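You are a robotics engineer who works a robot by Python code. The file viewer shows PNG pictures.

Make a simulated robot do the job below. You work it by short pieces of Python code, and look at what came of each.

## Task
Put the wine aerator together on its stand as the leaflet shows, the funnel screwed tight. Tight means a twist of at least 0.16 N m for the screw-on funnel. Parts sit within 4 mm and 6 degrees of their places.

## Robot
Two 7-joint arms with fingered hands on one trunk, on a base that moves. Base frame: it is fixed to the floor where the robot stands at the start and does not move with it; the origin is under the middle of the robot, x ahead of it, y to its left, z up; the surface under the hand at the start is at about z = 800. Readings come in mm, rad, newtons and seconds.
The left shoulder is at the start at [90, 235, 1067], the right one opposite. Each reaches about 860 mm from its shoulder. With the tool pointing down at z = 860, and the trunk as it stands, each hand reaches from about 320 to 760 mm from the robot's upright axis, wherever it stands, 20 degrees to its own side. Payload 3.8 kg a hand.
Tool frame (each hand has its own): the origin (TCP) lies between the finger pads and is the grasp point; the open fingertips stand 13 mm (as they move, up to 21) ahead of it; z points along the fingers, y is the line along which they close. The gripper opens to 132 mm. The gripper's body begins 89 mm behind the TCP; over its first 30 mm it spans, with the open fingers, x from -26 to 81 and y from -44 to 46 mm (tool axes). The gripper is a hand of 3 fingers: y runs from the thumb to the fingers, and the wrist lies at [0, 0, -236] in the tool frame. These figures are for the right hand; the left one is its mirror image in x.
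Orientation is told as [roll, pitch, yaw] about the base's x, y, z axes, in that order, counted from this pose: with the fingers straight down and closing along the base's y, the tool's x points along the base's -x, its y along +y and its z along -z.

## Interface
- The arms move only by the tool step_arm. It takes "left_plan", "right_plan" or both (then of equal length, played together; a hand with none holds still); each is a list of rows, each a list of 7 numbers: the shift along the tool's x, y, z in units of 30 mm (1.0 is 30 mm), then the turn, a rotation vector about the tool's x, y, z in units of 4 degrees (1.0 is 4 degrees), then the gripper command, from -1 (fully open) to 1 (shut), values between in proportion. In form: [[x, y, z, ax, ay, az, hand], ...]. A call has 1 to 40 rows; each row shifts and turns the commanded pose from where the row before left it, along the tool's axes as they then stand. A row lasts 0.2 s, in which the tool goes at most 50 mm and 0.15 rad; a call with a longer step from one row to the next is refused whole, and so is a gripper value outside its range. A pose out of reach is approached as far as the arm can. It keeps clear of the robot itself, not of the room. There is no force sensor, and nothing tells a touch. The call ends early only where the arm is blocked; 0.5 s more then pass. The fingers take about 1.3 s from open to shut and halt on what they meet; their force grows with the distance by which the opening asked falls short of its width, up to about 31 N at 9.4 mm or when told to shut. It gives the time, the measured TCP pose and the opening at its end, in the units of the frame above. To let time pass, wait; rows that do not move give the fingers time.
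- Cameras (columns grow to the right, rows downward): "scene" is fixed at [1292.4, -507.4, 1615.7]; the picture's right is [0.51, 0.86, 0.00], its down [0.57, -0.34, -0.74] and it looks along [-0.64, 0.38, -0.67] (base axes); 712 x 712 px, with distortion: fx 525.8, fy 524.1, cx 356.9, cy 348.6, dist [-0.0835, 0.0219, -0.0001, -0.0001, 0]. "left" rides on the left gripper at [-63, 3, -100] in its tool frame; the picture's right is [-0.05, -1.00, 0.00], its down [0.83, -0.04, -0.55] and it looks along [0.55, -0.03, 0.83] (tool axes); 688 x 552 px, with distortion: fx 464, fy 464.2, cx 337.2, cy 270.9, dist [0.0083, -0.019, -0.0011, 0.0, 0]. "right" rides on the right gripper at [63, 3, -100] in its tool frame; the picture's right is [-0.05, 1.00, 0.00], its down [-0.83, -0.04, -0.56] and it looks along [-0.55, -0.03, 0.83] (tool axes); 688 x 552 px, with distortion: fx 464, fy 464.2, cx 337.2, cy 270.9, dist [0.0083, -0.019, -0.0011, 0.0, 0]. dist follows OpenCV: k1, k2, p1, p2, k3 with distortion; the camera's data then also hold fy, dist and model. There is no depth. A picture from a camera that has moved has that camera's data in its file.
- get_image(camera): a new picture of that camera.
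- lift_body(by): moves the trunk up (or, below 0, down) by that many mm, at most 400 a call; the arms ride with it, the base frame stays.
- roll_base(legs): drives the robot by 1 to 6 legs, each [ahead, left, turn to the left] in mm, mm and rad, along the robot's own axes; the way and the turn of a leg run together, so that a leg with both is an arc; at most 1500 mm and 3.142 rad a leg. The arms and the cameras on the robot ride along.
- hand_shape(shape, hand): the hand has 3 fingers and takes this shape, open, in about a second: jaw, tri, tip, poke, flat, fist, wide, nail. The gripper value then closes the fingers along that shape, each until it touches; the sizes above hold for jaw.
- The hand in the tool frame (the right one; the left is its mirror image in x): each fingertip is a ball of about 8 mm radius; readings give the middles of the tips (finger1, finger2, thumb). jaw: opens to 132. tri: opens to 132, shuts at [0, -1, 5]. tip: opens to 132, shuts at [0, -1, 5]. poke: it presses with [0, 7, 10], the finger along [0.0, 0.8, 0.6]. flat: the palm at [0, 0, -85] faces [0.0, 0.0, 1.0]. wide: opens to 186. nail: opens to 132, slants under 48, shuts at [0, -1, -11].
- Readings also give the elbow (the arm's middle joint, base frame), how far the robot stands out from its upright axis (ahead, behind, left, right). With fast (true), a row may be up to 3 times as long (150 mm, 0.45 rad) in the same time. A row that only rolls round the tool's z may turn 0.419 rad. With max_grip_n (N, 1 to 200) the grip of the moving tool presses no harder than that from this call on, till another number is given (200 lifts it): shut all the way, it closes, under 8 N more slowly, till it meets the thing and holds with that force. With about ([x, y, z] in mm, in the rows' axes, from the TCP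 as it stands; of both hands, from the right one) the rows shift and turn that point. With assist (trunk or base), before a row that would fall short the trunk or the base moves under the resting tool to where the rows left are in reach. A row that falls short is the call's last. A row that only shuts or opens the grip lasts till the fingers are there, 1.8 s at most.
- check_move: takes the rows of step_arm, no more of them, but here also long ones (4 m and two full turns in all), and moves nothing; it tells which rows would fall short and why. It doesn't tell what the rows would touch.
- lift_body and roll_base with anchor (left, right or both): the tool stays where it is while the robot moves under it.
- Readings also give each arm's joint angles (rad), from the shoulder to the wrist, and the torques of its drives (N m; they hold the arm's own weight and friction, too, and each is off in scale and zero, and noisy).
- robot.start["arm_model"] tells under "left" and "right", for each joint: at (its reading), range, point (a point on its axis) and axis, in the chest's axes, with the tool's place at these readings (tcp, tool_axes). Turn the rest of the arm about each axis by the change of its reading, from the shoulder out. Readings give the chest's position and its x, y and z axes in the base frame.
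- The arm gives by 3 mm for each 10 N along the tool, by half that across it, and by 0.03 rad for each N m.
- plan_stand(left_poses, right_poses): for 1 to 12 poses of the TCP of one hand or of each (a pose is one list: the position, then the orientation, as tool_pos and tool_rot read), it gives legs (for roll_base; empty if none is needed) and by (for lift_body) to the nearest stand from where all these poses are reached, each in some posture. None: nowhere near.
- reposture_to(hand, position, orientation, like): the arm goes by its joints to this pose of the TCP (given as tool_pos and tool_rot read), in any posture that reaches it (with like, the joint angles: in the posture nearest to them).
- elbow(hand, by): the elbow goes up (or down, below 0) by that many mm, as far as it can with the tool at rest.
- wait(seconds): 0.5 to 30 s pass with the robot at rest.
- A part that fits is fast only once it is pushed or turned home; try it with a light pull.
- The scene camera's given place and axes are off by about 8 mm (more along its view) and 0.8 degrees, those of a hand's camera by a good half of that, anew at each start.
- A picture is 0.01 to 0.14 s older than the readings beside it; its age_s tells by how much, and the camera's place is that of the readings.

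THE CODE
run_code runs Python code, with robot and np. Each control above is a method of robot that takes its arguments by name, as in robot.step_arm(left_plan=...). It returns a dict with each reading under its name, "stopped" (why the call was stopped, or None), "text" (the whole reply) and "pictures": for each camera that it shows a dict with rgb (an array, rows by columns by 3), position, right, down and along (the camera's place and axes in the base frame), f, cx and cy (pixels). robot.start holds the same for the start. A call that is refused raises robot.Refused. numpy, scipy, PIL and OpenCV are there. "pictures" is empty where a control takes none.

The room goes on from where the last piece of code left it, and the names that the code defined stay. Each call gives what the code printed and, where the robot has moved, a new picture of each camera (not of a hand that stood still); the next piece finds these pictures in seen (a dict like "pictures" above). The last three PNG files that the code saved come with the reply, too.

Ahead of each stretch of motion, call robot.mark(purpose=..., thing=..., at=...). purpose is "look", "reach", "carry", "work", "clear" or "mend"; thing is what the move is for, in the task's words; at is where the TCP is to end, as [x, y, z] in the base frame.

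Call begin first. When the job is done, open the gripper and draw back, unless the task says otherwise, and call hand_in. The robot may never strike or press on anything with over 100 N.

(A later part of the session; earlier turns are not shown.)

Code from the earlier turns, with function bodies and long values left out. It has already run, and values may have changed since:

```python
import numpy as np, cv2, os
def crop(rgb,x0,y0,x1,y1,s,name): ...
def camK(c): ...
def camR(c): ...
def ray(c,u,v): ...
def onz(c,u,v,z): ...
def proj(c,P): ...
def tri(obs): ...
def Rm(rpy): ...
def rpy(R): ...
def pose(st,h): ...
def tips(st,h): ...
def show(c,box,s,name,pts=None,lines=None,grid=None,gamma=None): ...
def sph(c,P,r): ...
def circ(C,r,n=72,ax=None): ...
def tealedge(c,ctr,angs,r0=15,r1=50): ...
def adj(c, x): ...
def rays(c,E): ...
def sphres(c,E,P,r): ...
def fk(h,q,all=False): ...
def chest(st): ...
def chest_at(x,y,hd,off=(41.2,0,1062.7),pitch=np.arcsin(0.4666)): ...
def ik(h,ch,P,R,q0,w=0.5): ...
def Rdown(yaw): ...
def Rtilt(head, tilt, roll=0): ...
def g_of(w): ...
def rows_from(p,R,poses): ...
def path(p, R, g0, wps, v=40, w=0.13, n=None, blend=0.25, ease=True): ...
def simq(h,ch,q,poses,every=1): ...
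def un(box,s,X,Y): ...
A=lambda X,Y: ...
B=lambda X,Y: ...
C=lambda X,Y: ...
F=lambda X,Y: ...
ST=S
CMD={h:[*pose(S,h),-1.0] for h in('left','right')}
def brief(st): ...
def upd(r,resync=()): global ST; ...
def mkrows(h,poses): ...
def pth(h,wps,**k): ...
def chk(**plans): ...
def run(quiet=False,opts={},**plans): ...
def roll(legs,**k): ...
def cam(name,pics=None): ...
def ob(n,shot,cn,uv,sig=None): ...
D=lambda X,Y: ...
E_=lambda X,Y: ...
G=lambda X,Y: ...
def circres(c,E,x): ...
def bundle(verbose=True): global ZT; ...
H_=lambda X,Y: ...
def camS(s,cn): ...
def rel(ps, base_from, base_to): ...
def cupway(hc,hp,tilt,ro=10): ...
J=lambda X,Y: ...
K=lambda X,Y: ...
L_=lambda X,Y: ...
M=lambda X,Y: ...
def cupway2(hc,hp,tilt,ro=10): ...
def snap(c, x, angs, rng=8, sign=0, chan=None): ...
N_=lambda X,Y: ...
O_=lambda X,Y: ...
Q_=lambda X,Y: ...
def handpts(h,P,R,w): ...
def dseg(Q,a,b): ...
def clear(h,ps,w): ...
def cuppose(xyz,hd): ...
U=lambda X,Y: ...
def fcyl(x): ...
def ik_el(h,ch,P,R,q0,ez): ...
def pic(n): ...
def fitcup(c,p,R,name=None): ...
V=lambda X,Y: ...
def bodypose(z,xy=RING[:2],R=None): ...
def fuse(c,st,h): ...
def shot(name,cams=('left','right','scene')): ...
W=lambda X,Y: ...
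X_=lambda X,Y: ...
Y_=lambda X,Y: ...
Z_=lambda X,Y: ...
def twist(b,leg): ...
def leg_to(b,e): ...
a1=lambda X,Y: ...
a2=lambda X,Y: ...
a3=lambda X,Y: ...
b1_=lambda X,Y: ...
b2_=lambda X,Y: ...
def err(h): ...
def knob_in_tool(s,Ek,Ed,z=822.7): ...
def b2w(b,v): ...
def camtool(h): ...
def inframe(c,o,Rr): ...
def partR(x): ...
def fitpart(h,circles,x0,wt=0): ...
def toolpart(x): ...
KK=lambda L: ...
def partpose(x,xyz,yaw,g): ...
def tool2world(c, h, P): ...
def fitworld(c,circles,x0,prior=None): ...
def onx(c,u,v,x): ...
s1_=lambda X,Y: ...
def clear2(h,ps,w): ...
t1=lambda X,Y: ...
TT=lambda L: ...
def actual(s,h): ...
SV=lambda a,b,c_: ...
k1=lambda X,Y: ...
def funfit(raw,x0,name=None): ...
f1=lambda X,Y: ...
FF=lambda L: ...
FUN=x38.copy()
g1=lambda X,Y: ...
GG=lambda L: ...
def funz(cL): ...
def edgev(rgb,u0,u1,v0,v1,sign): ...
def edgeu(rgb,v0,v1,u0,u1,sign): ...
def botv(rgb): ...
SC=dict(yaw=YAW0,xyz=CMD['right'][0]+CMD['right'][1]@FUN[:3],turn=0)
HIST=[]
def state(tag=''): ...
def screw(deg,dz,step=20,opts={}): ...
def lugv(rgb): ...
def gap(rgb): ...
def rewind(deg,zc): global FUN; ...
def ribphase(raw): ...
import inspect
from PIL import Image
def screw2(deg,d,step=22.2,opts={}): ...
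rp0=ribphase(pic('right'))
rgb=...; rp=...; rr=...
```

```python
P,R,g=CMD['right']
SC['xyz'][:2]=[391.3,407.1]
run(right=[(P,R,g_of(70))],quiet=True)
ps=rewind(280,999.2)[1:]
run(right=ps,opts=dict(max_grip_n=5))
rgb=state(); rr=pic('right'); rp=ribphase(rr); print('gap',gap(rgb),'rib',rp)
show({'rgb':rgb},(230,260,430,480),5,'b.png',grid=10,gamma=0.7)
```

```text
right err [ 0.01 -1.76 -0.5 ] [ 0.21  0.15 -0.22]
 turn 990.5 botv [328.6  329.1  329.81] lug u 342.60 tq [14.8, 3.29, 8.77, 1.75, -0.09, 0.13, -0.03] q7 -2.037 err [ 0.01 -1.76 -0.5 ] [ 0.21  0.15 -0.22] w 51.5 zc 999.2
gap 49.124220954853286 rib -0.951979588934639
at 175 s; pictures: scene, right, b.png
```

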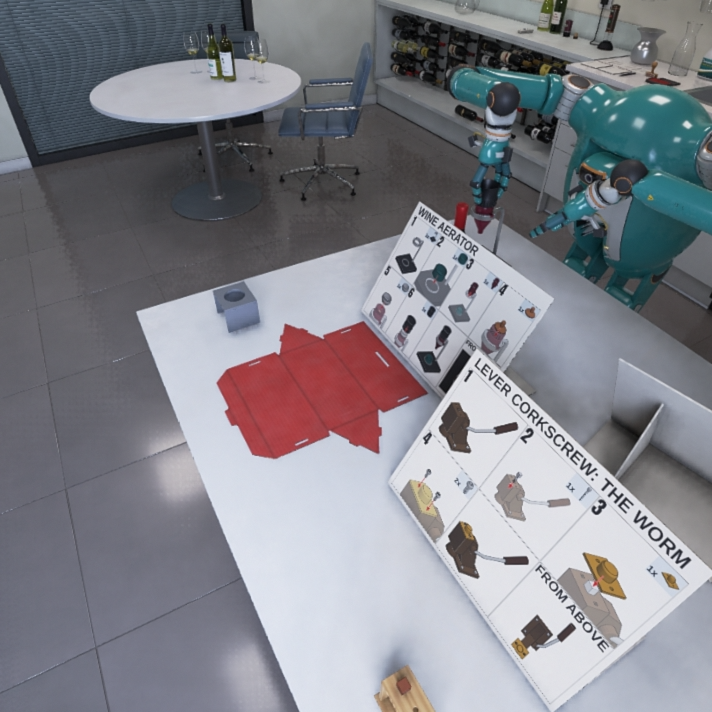

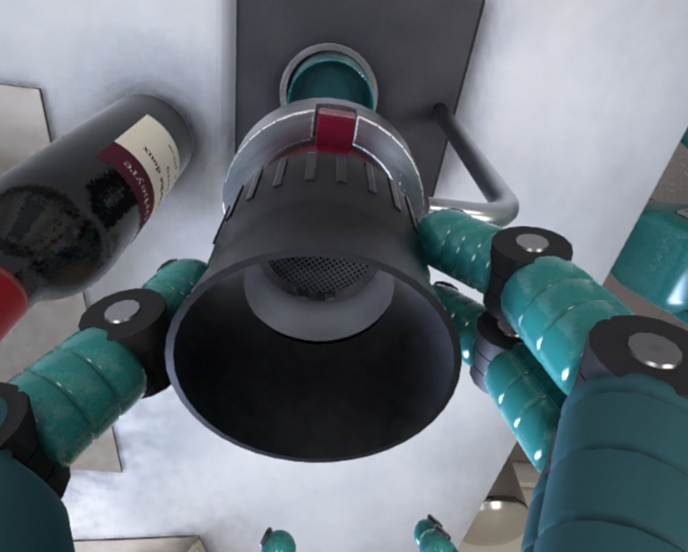

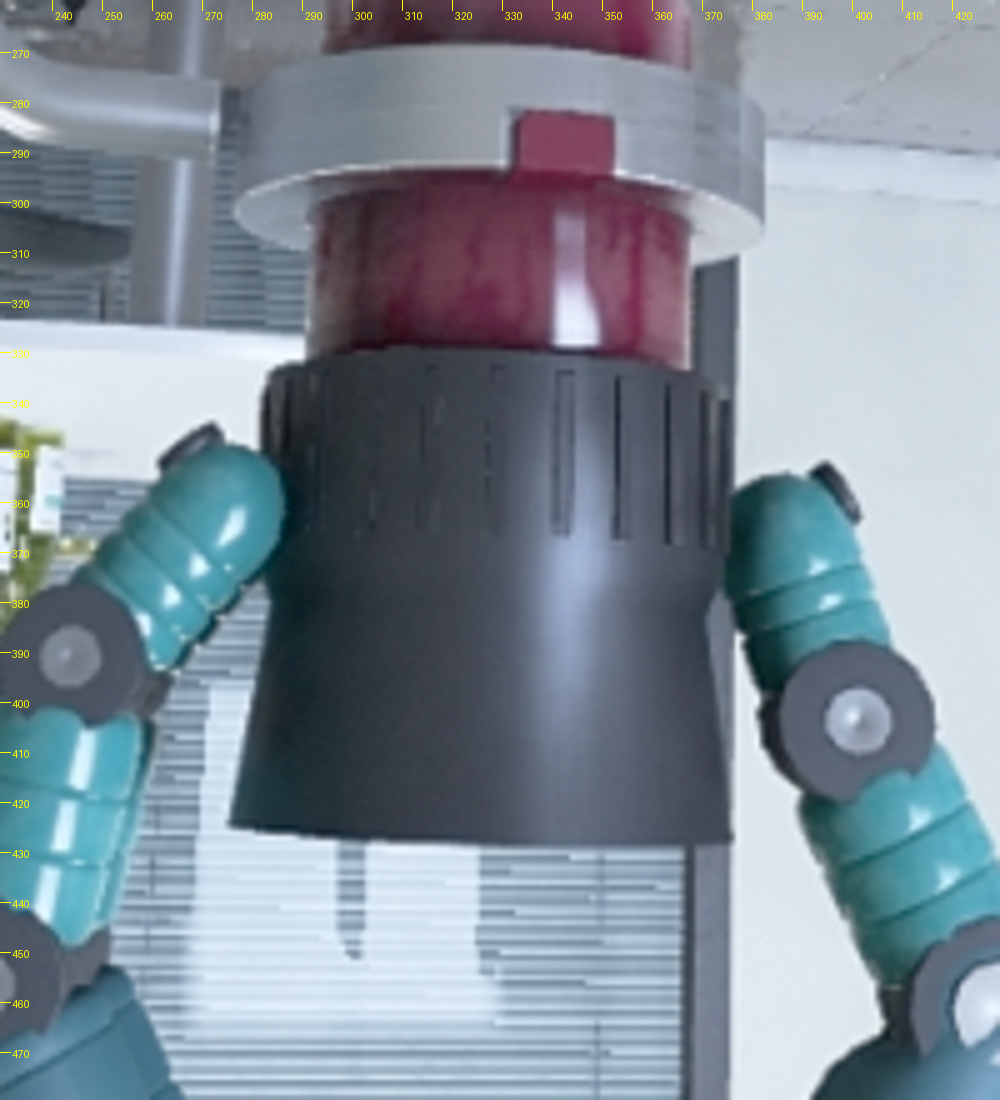

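```python
for k in range(7):
    screw2(37,[0,0,-0.32])
    rgb=state(); rr=pic('right'); r1=ribphase(rr); sh=(r1-rp+7.5)%15-7.5; rp=r1
    print('gap',gap(rgb),'rib',r1,'shift',sh)
    if abs(sh)>2.2 or abs(ST['right_joint torques'][6])>0.12 or abs(HIST[-1][2]-342.7)>1.2: print('break'); break
show({'rgb':rgb},(230,260,430,480),5,'b.png',grid=10,gamma=0.7)
```

```text
turn 1027.5 botv [328.63 328.96 329.75] lug u 342.63 tq [13.89, 3.2, 8.36, 2.19, 0.15, 0.51, 0.03] q7 -1.396 err [ 0.48 -1.65 -0.38] [ 0.1   0.07 -0.23] w 51.2 zc 998.9
gap 48.862569081554 rib 0.337846566592578 shift 1.2898261555272175
 turn 1064.5 botv [327.29 327.73 328.15] lug u 342.46 tq [14.13, 3.43, 7.83, 1.55, 0.11, 0.64, 0.15] q7 -0.759 err [ 0.55 -1.43 -1.36] [-0.02  0.31  0.16] w 51.4 zc 998.6
gap 48.31347132196947 rib 2.1736298016581332 shift 1.8357832350655556
break
at 177 s; pictures: scene, right, b.png
```

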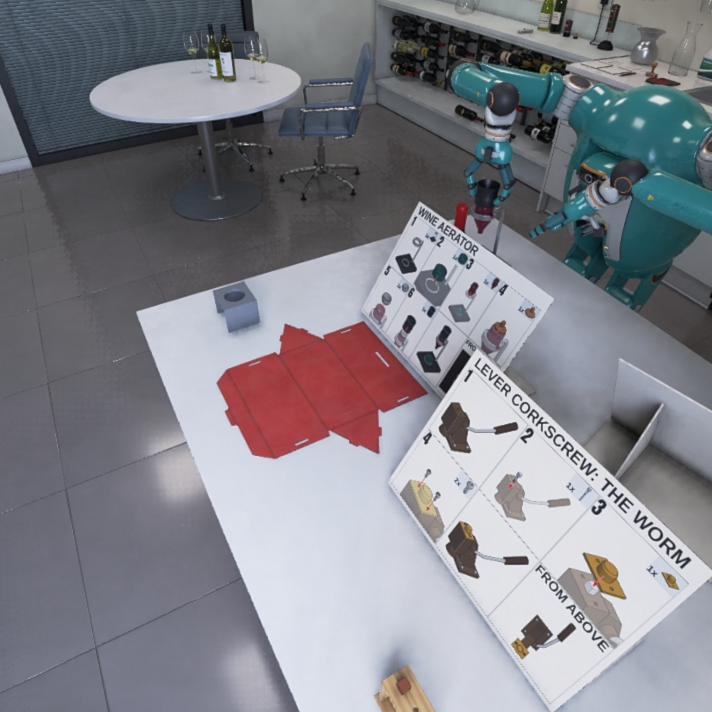

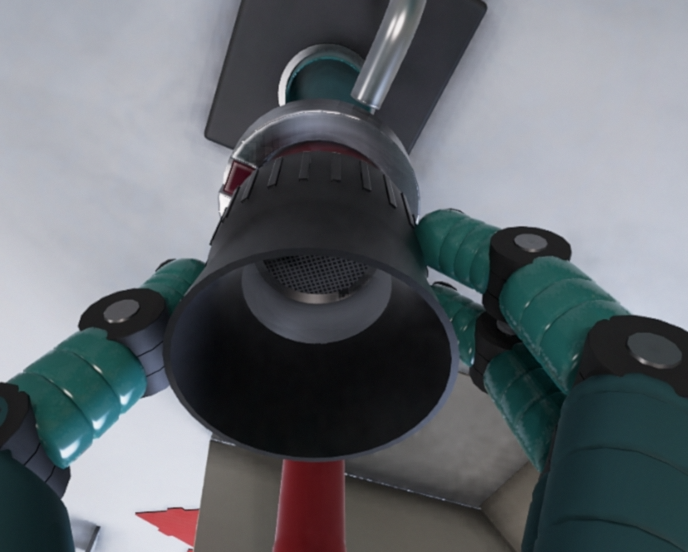

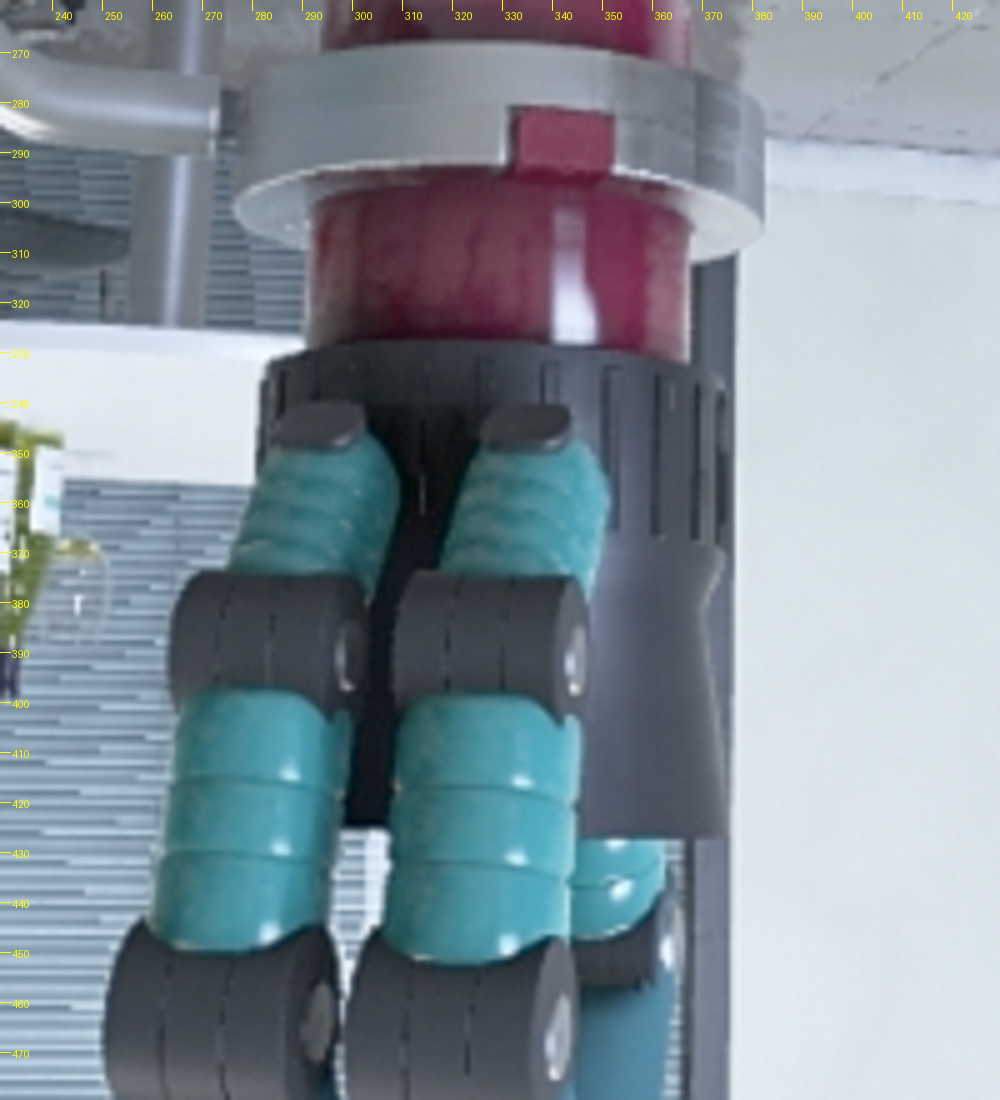

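```python
screw2(4,[0,0,0],step=2,opts=dict(max_grip_n=10))
rgb=state(); rr=pic('right'); r1=ribphase(rr); sh=(r1-rp+7.5)%15-7.5; rp=r1
print('gap',gap(rgb),'rib',r1,'shift',sh)
show({'rgb':rgb},(230,260,430,480),5,'b.png',grid=10,gamma=0.7)
print([(h[0],h[3]) for h in HIST])
```

```text
turn 1068.5 botv [327.63 328.1  328.46] lug u 342.68 tq [15.14, 2.71, 8.21, 1.47, 0.3, 0.48, 0.12] q7 -0.693 err [ 0.63 -1.34 -1.46] [-0.05  0.29  0.32] w 50.1 zc 998.6
gap 48.24703571848812 rib 2.935520323355894 shift 0.7618905216977616
[(0, -0.02), (100, -0.06), (178, 0.06), (256, -0.05), (334, -0.01), (334, -0.11), (400.5, 0.01), (467.0, 0.02), (533.5, 0.03), (600.0, 0.0), (666.5, -0.01), (666.5, -0.01), (710.5, -0.05), (754.5, 0.07), (798.5, 0.01), (842.5, -0.02), (842.5, -0.02), (879.5, -0.04), (916.5, 0.04), (953.5, 0.06), (990.5, -0.03), (990.5, -0.03), (1027.5, 0.03), (1064.5, 0.15), (1068.5, 0.12)]
at 177 s; pictures: scene, right, b.png
```

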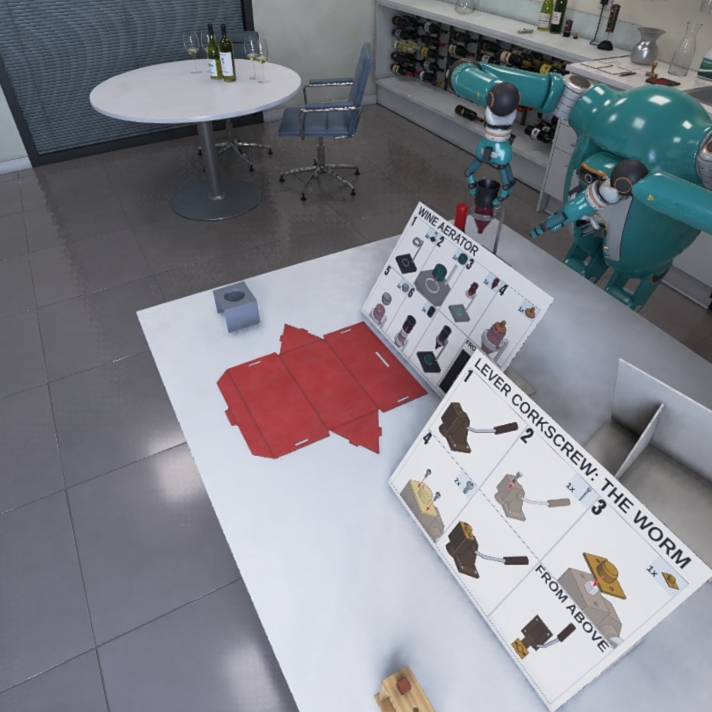

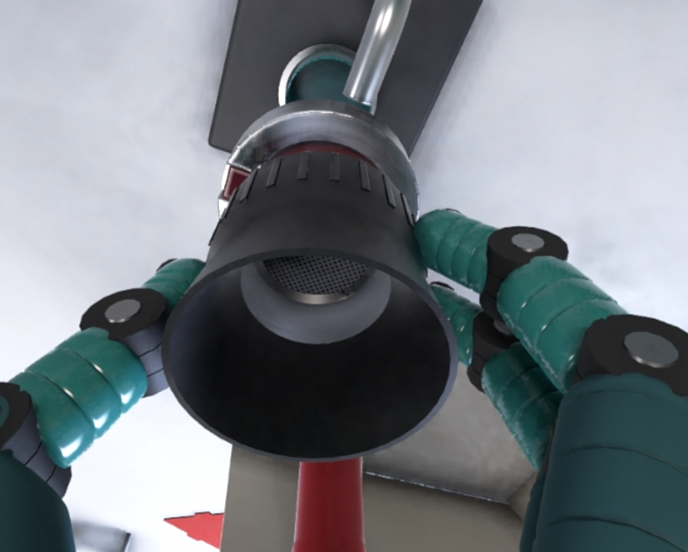

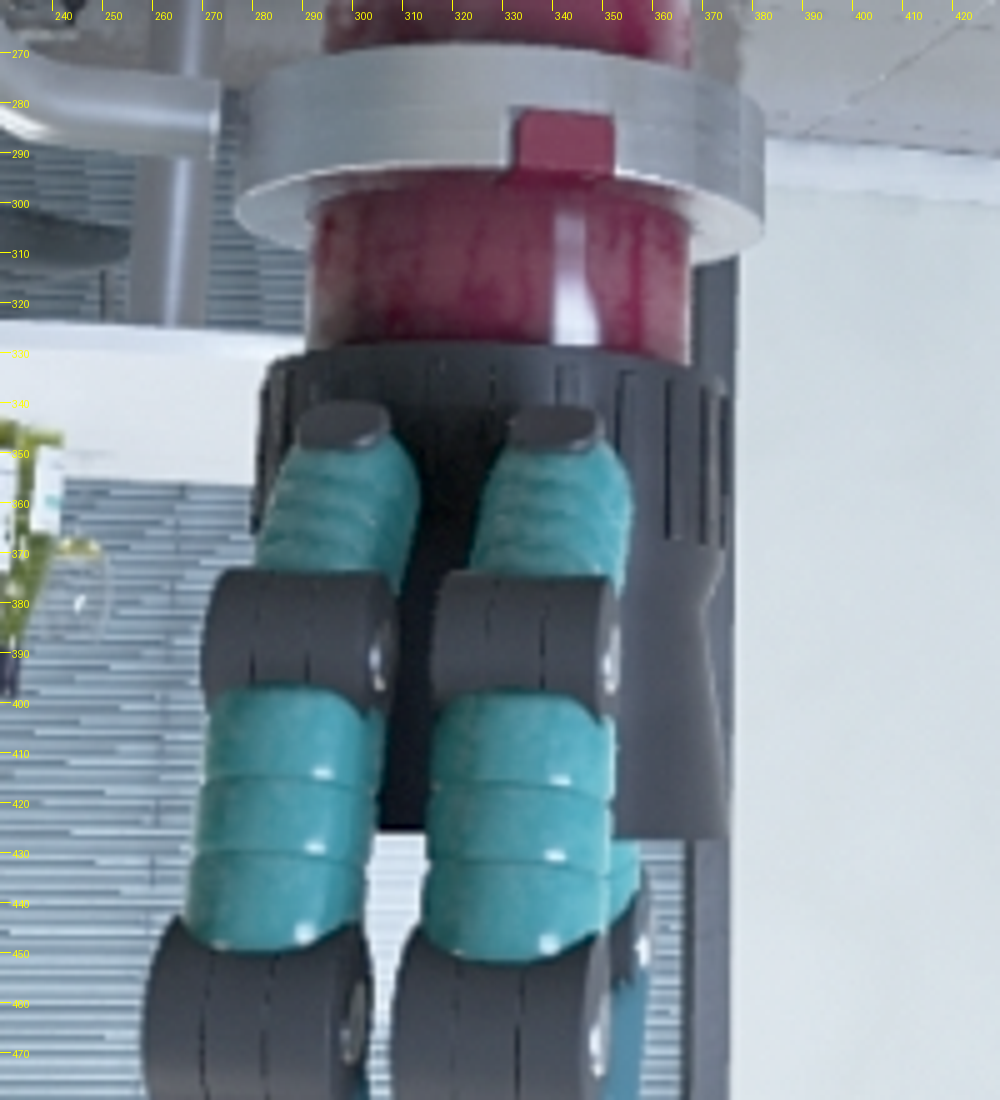

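```python
for k in range(4):
    screw2(5,[0,0,0],step=2.5,opts=dict(max_grip_n=12))
    rgb=state(); rr=pic('right'); r1=ribphase(rr); sh=(r1-rp+7.5)%15-7.5; rp=r1
    print('gap',gap(rgb),'rib',r1,'shift',sh)
    if abs(sh)>2.5 or abs(ST['right_joint torques'][6])>0.27 or abs(HIST[-1][2]-342.7)>1.2: print('break'); break
show({'rgb':rgb},(230,260,430,480),5,'b.png',grid=10,gamma=0.7)
```

```text
turn 1073.5 botv [327.58 328.14 328.44] lug u 343.11 tq [14.32, 3.4, 8.31, 2.01, 0.08, 0.49, 0.17] q7 -0.607 err [ 0.32 -1.47 -1.36] [-0.26 -0.14  0.39] w 49.8 zc 998.6
gap 48.20154348438666 rib 2.8587049734316667 shift -0.07681534992422723
 turn 1078.5 botv [327.47 327.93 328.19] lug u 342.71 tq [14.78, 2.33, 8.69, 1.18, 0.04, 0.88, 0.24] q7 -0.524 err [ 0.31 -1.6  -1.46] [0.17 0.03 0.41] w 49.9 zc 998.6
gap 48.09434400717436 rib 3.6692919445482794 shift 0.8105869711166136
 turn 1083.5 botv [327.2  327.64 328.04] lug u 342.78 tq [14.91, 1.91, 9.26, 2.07, 0.19, 1.14, 0.28] q7 -0.44 err [ 0.39 -1.34 -1.36] [-0.06 -0.01  0.42] w 49.9 zc 998.6
gap 48.195968924205886 rib 4.532171825619035 shift 0.8628798810707554
break
at 179 s; pictures: scene, right, b.png
```

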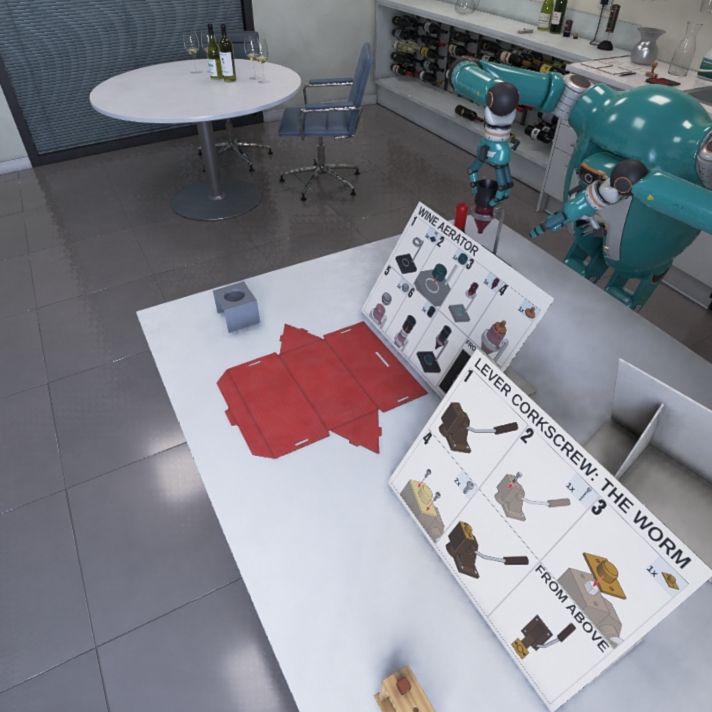

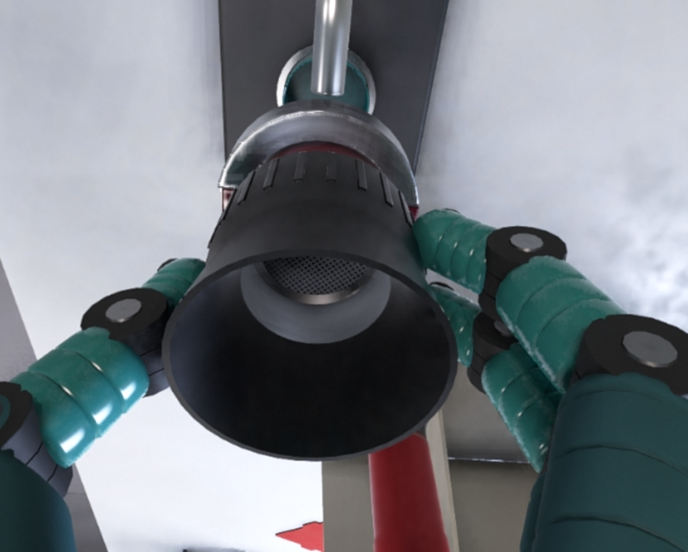

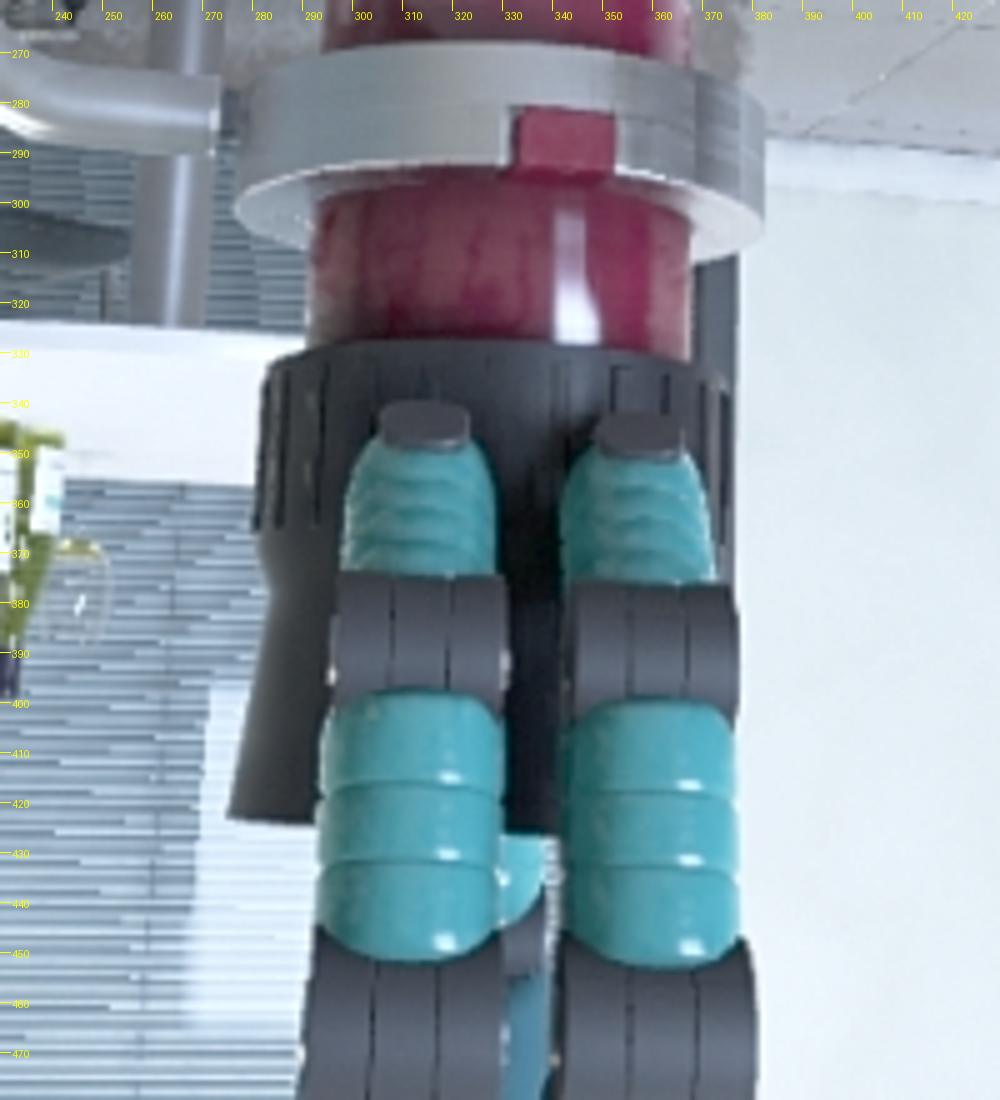

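```python
screw2(4,[0,0,0],step=2,opts=dict(max_grip_n=12))
rgb=state(); rr=pic('right'); r1=ribphase(rr); sh=(r1-rp+7.5)%15-7.5; rp=r1
print('gap',gap(rgb),'rib',r1,'shift',sh)
show({'rgb':rgb},(230,260,430,480),5,'b.png',grid=10,gamma=0.7)
print(CMD['right'][0], SC, CMD['left'][0], ST['right_fingertips'])
```

```text
turn 1087.5 botv [327.76 328.29 328.45] lug u 342.93 tq [15.64, 3.16, 8.72, 1.11, -0.19, 0.78, 0.34] q7 -0.367 err [-0.24 -1.77 -0.46] [0.15 0.41 0.3 ] w 49.9 zc 998.6
gap 47.99697160401212 rib 4.469463389640647 shift -0.06270843597838827
[ 390.74  406.17 1021.06] {'yaw': -87.5, 'xyz': array([391.3 , 407.1 , 998.56]), 'turn': 1087.5} [ 565.  440. 1005.] [[12.3, 33.4, 4.0], [-12.2, 33.5, 4.8], [-0.4, -34.6, 3.4]]
at 180 s; pictures: scene, right, b.png
```

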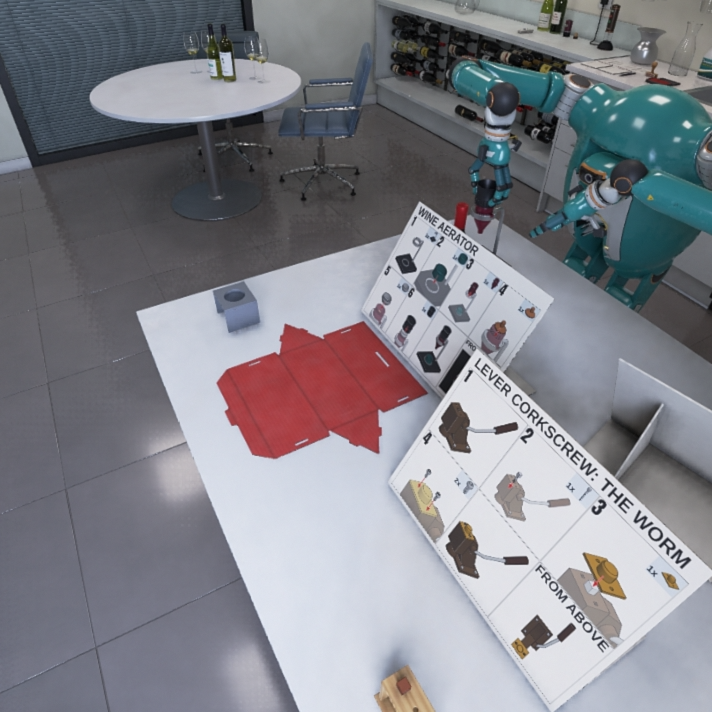

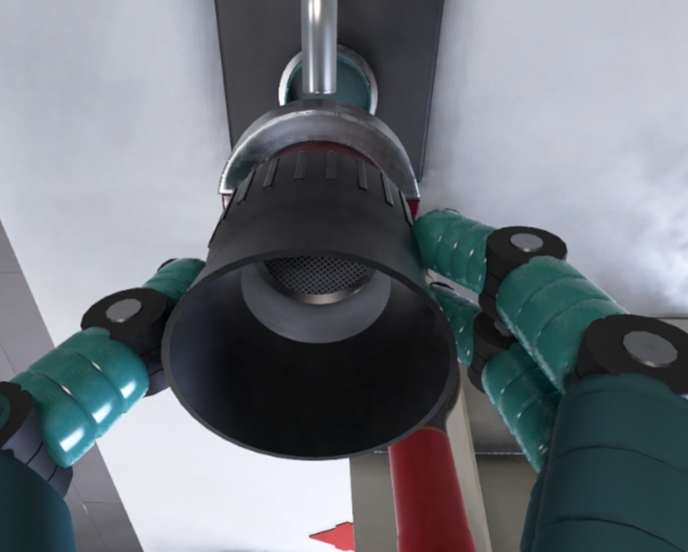

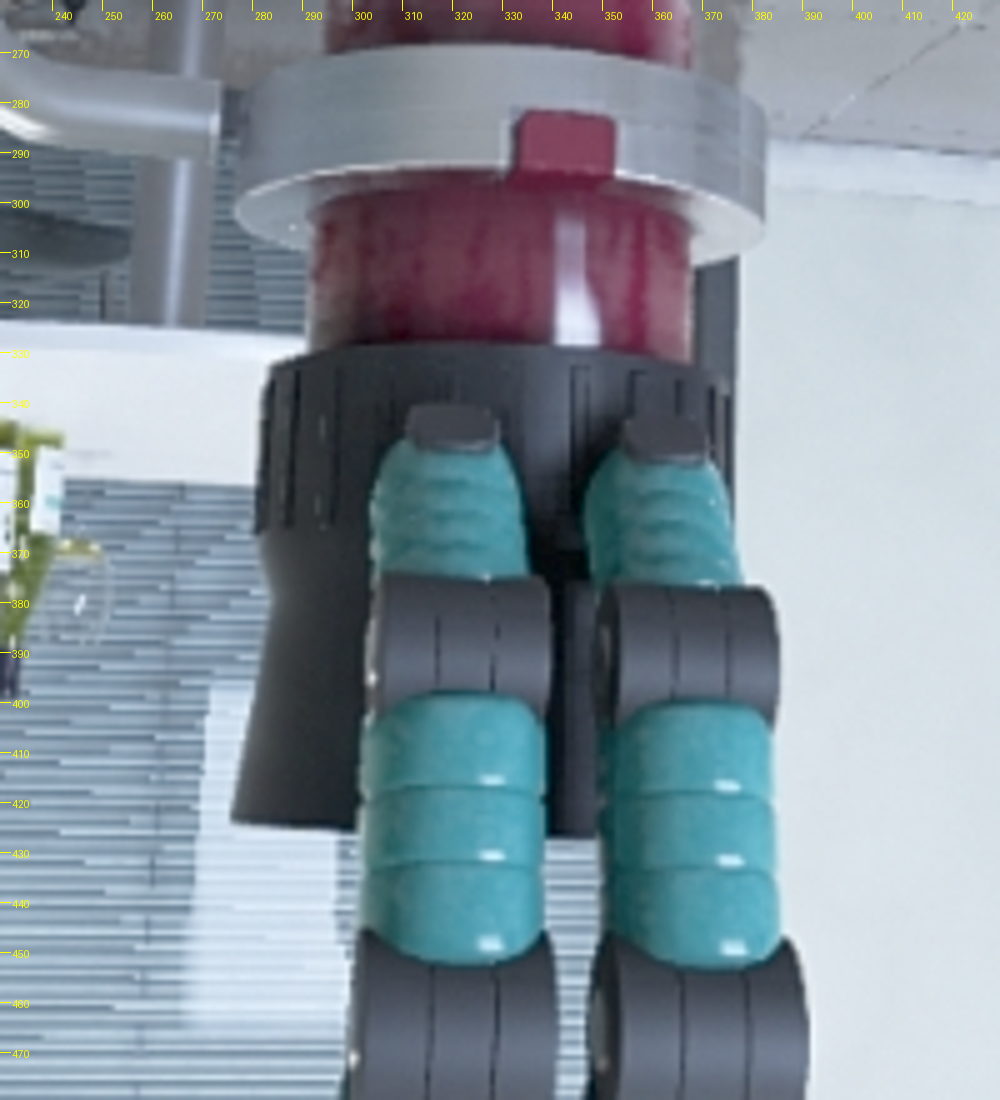

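```python
P,R,g=CMD['right']
end=np.array([385.,440.,1135.])
go=g_of(90)
ps=[(P,R,g_of(80))]+path(P,R,g_of(80),[(P+[0,0,60],R,go),(end,R,g_of(110))])
print(len(ps)); print(chk(right=ps))
```

```text
6
every row is in reach
right fingertips at the last pose, as now bent (base frame): [[418.0, 452.0, 1130.0], [419.0, 428.0, 1130.0], [351.0, 437.0, 1131.0]]
{'stopped': None, 'text': 'every row is in reach\nright fingertips at the last pose, as now bent (base frame): [[418.0, 452.0, 1130.0], [419.0, 428.0, 1130.0], [351.0, 437.0, 1131.0]]', 'every row is in reach': '', 'right fingertips at the last pose, as now bent (base frame)': [[418.0, 452.0, 1130.0], [419.0, 428.0, 1130.0], [351.0, 437.0, 1131.0]], 'pictures': {}}
at 180 s; pictures: scene
```

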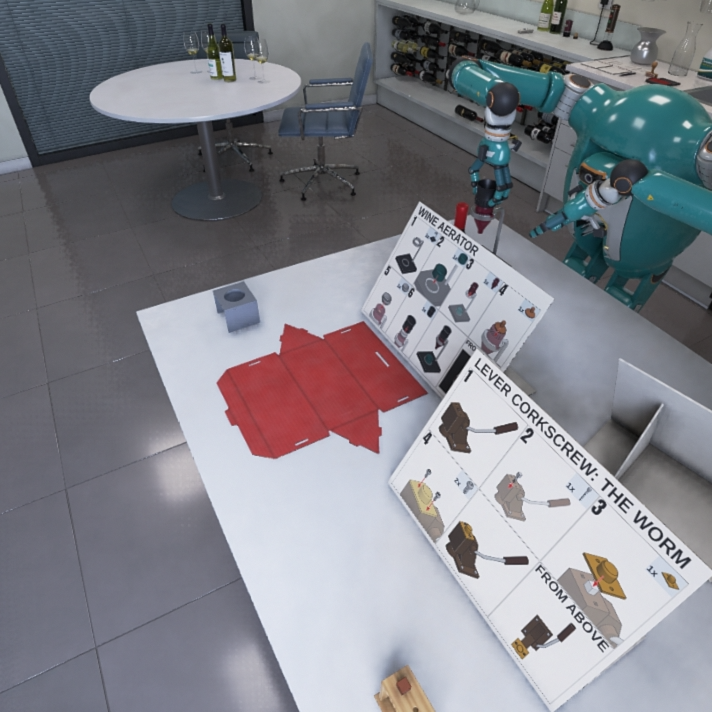

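```python
robot.mark(purpose='clear',thing='funnel',at=[float(v) for v in end])
run(right=[ps[0]],quiet=True)
print(ST['right_gripper_width'])
if ST['right_gripper_width']>74:
    run(right=ps[1:])
rgb=pic('left')['rgb']
show({'rgb':rgb},(230,260,430,480),5,'b.png',grid=10,gamma=0.7)
Image.fromarray(rgb[::-1,::-1]).resize((1032,828),Image.LANCZOS).save('l.png')
print(ST['right_gripper_width'],ST['right_tool_pos'],ST['left_gripper_width'])
```

```text
78.1
right err [ 0.7 -0.3  0.6] [-0.06  0.05 -0.28]
108.4 [385.7, 439.7, 1135.6] 59.6
at 182 s; pictures: scene, right, b.png, l.png
```

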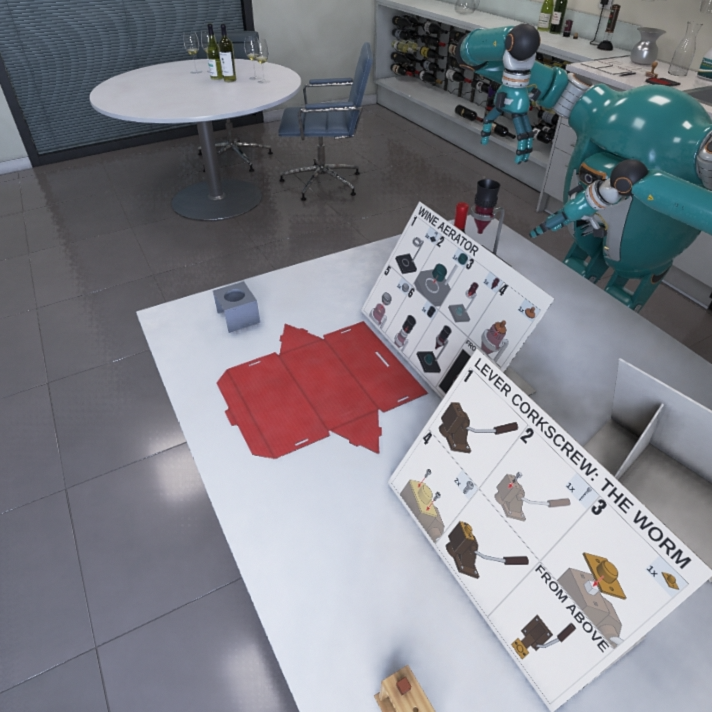

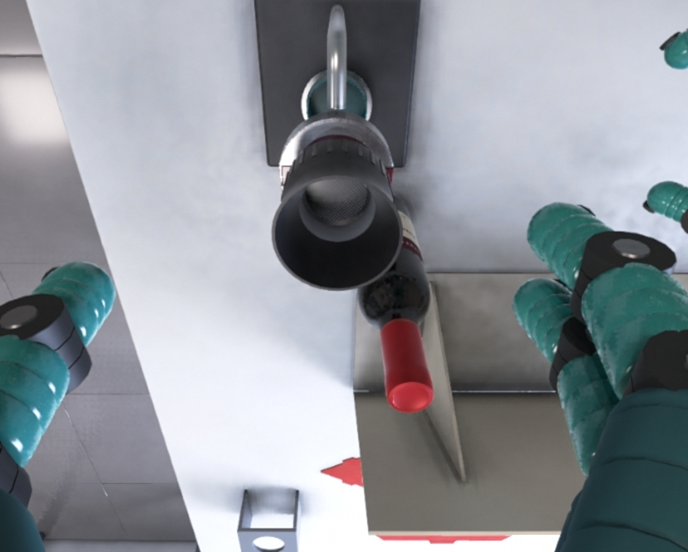

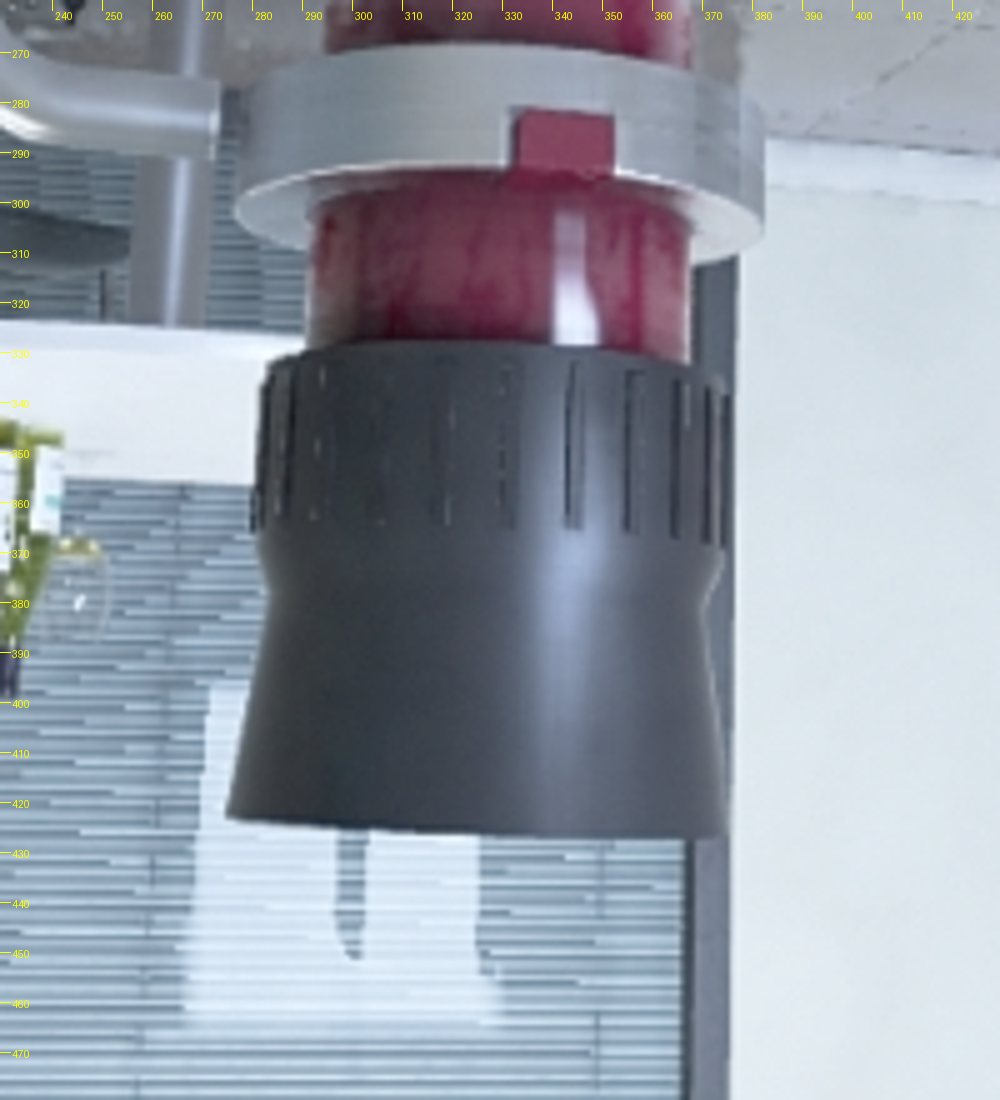

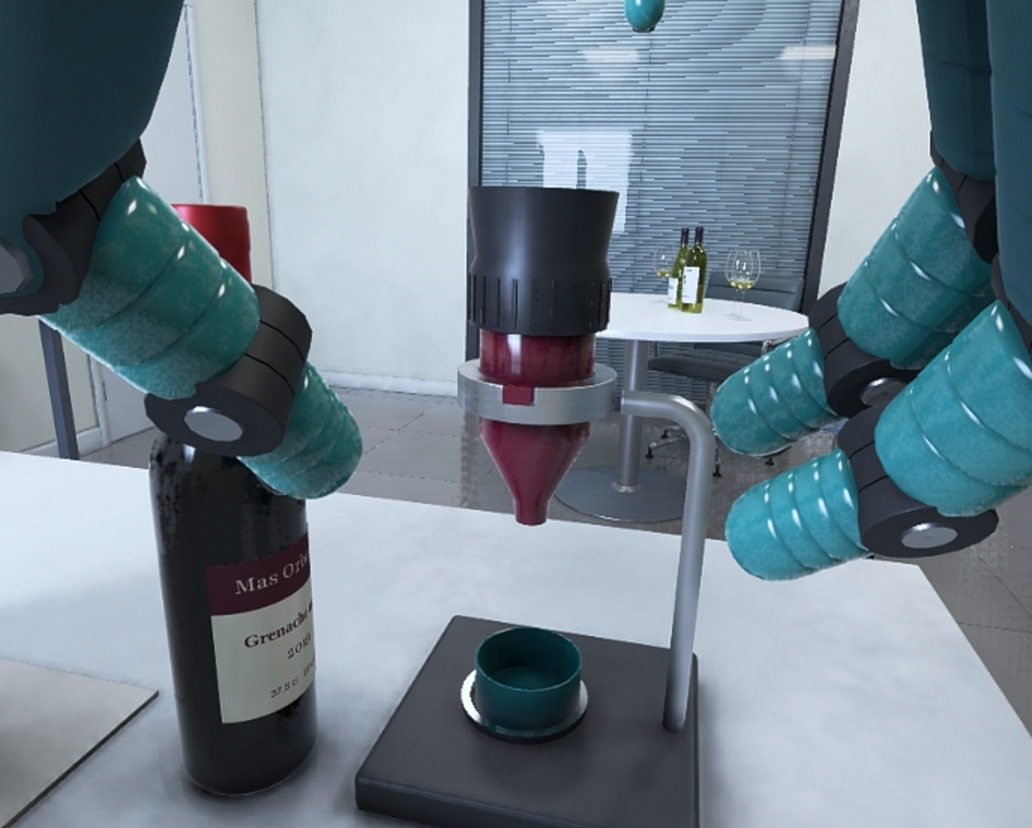

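```python
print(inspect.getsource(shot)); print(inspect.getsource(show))
S=shot('final',['left','right','scene'])
print(type(S), S.keys() if isinstance(S,dict) else len(S))
```

```text
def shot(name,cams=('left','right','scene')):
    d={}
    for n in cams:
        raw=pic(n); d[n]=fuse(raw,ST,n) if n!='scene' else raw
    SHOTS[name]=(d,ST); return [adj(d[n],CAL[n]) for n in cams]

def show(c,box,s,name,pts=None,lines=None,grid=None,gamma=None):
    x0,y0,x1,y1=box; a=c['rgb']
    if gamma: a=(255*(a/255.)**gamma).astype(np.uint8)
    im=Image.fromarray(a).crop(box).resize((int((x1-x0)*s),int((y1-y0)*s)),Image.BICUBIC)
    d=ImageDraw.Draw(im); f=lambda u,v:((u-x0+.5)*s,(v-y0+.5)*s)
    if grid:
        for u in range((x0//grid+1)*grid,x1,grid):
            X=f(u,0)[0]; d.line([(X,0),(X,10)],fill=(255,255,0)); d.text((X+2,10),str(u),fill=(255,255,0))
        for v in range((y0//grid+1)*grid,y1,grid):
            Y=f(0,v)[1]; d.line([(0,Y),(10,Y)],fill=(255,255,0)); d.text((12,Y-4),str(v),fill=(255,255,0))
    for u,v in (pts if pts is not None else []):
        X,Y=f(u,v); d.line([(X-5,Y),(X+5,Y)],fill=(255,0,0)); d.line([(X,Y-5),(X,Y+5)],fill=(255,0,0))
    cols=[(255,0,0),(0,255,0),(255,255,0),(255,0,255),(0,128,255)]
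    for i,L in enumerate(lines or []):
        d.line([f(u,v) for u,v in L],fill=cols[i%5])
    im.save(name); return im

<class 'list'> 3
at 182 s; pictures: none, as the robot has not moved
```

```python
cl,cr,cs=S
th=np.radians(np.arange(0,361,5))
def C(r,z,c0=(391.1,406.9)): return np.c_[c0[0]+r*np.cos(th),c0[1]+r*np.sin(th),np.full(len(th),z)]
ax=np.c_[np.full(2,391.1),np.full(2,406.9),[830,1060]]
for c,box,s,n in ((cl,(230,170,430,450),4,'a.png'),(cr,(240,50,440,310),4,'b.png')):
    L=[proj(c,ax),proj(c,C(33,978)),proj(c,C(30,1047)),proj(c,C(28,997))]
    show(c,box,s,n,lines=L,grid=10,gamma=0.7)
    print([np.round(proj(c,np.array([[391.1,406.9,z]]))[0],1) for z in (915,978,1047)])
show(cs,(350,160,570,410),4.5,'c.png')
```

```text
[array([333.1, 210.2]), array([329.5, 304. ]), array([325. , 420.7])]
[array([336.7, 140.1]), array([336.6, 175.4]), array([336.4, 234. ])]
at 182 s; pictures: a.png, b.png, c.png
```

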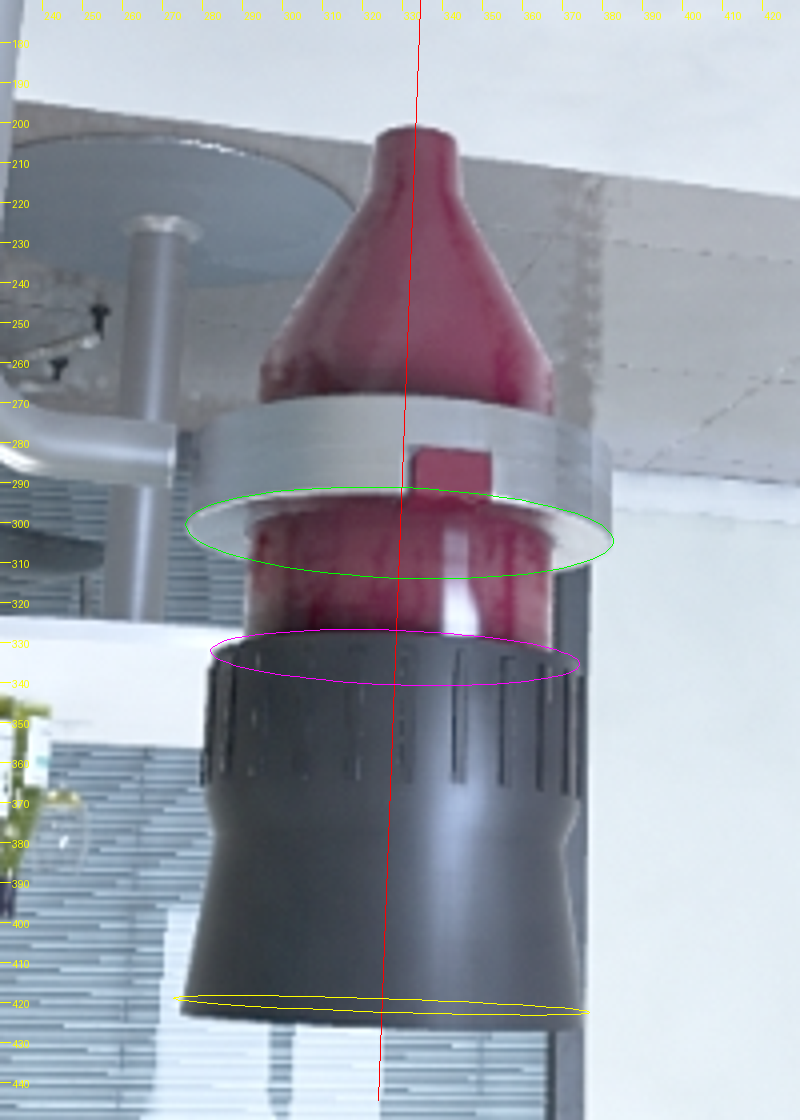

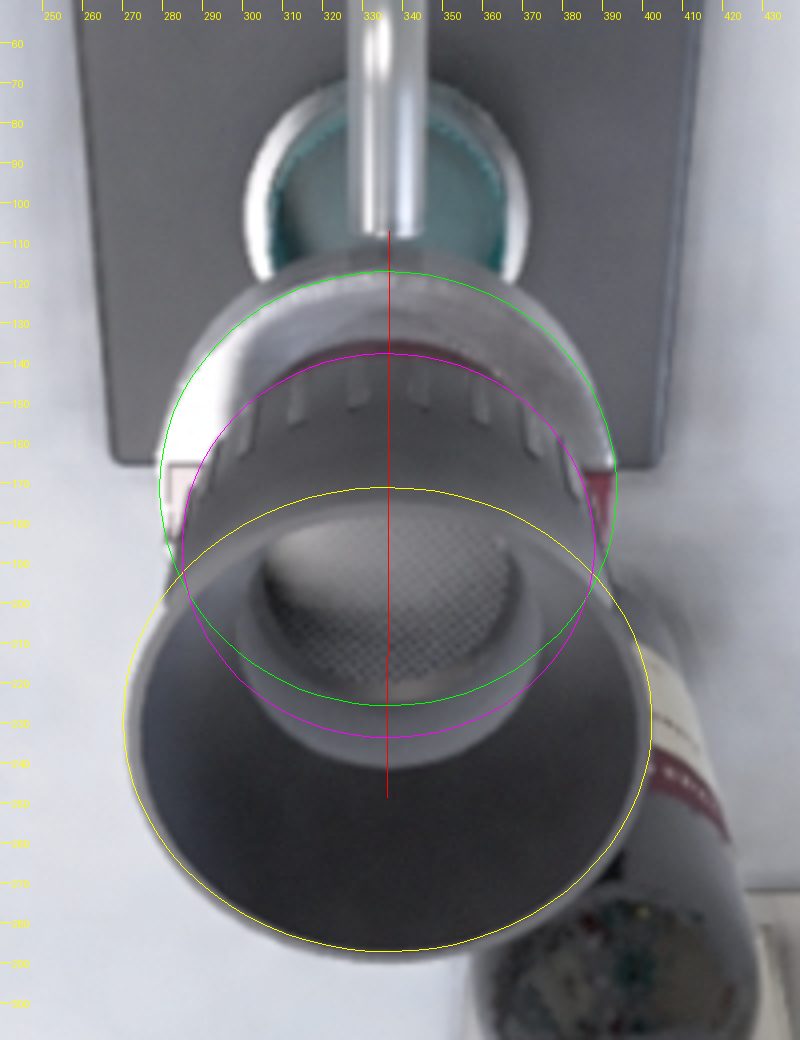

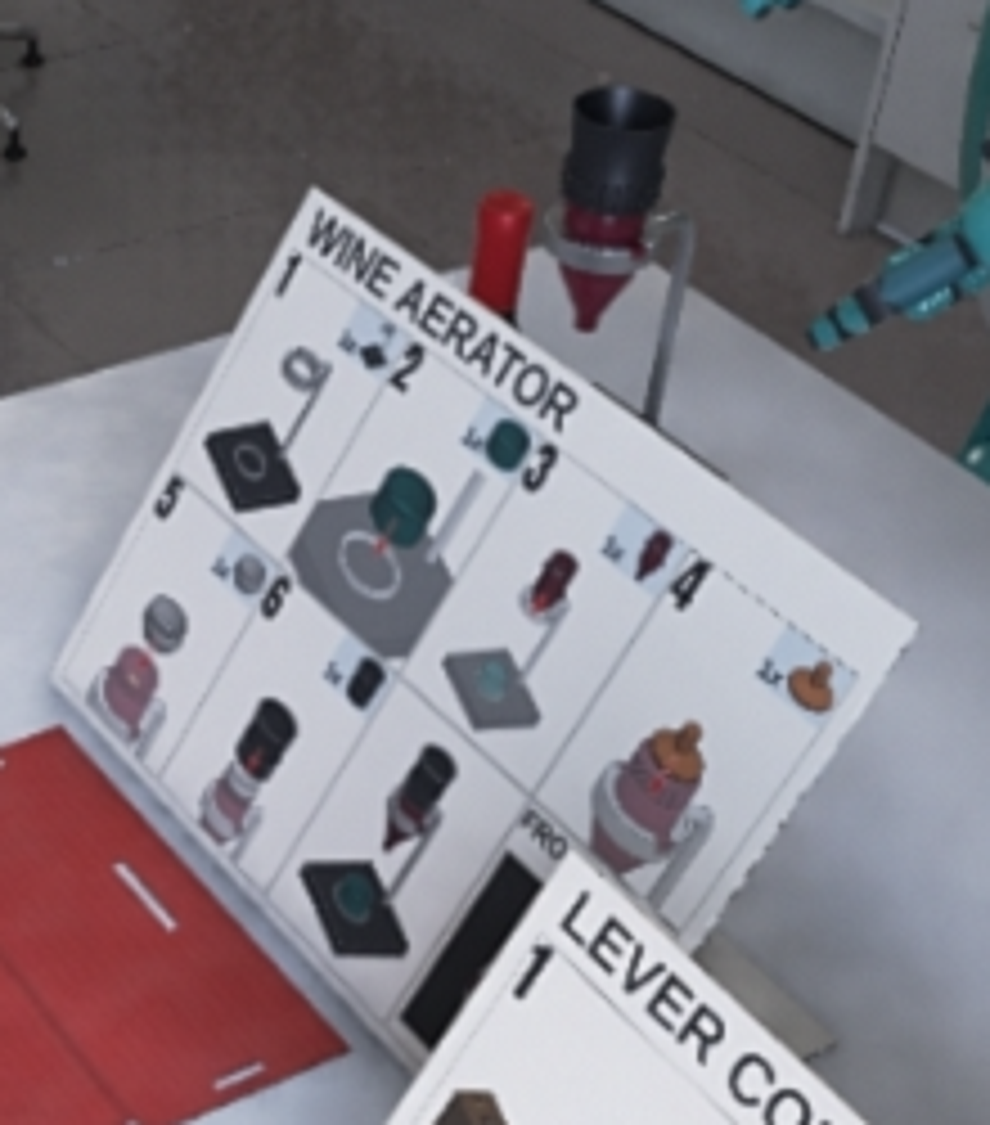

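Request:
hand_in()

```text
Handed in.
```

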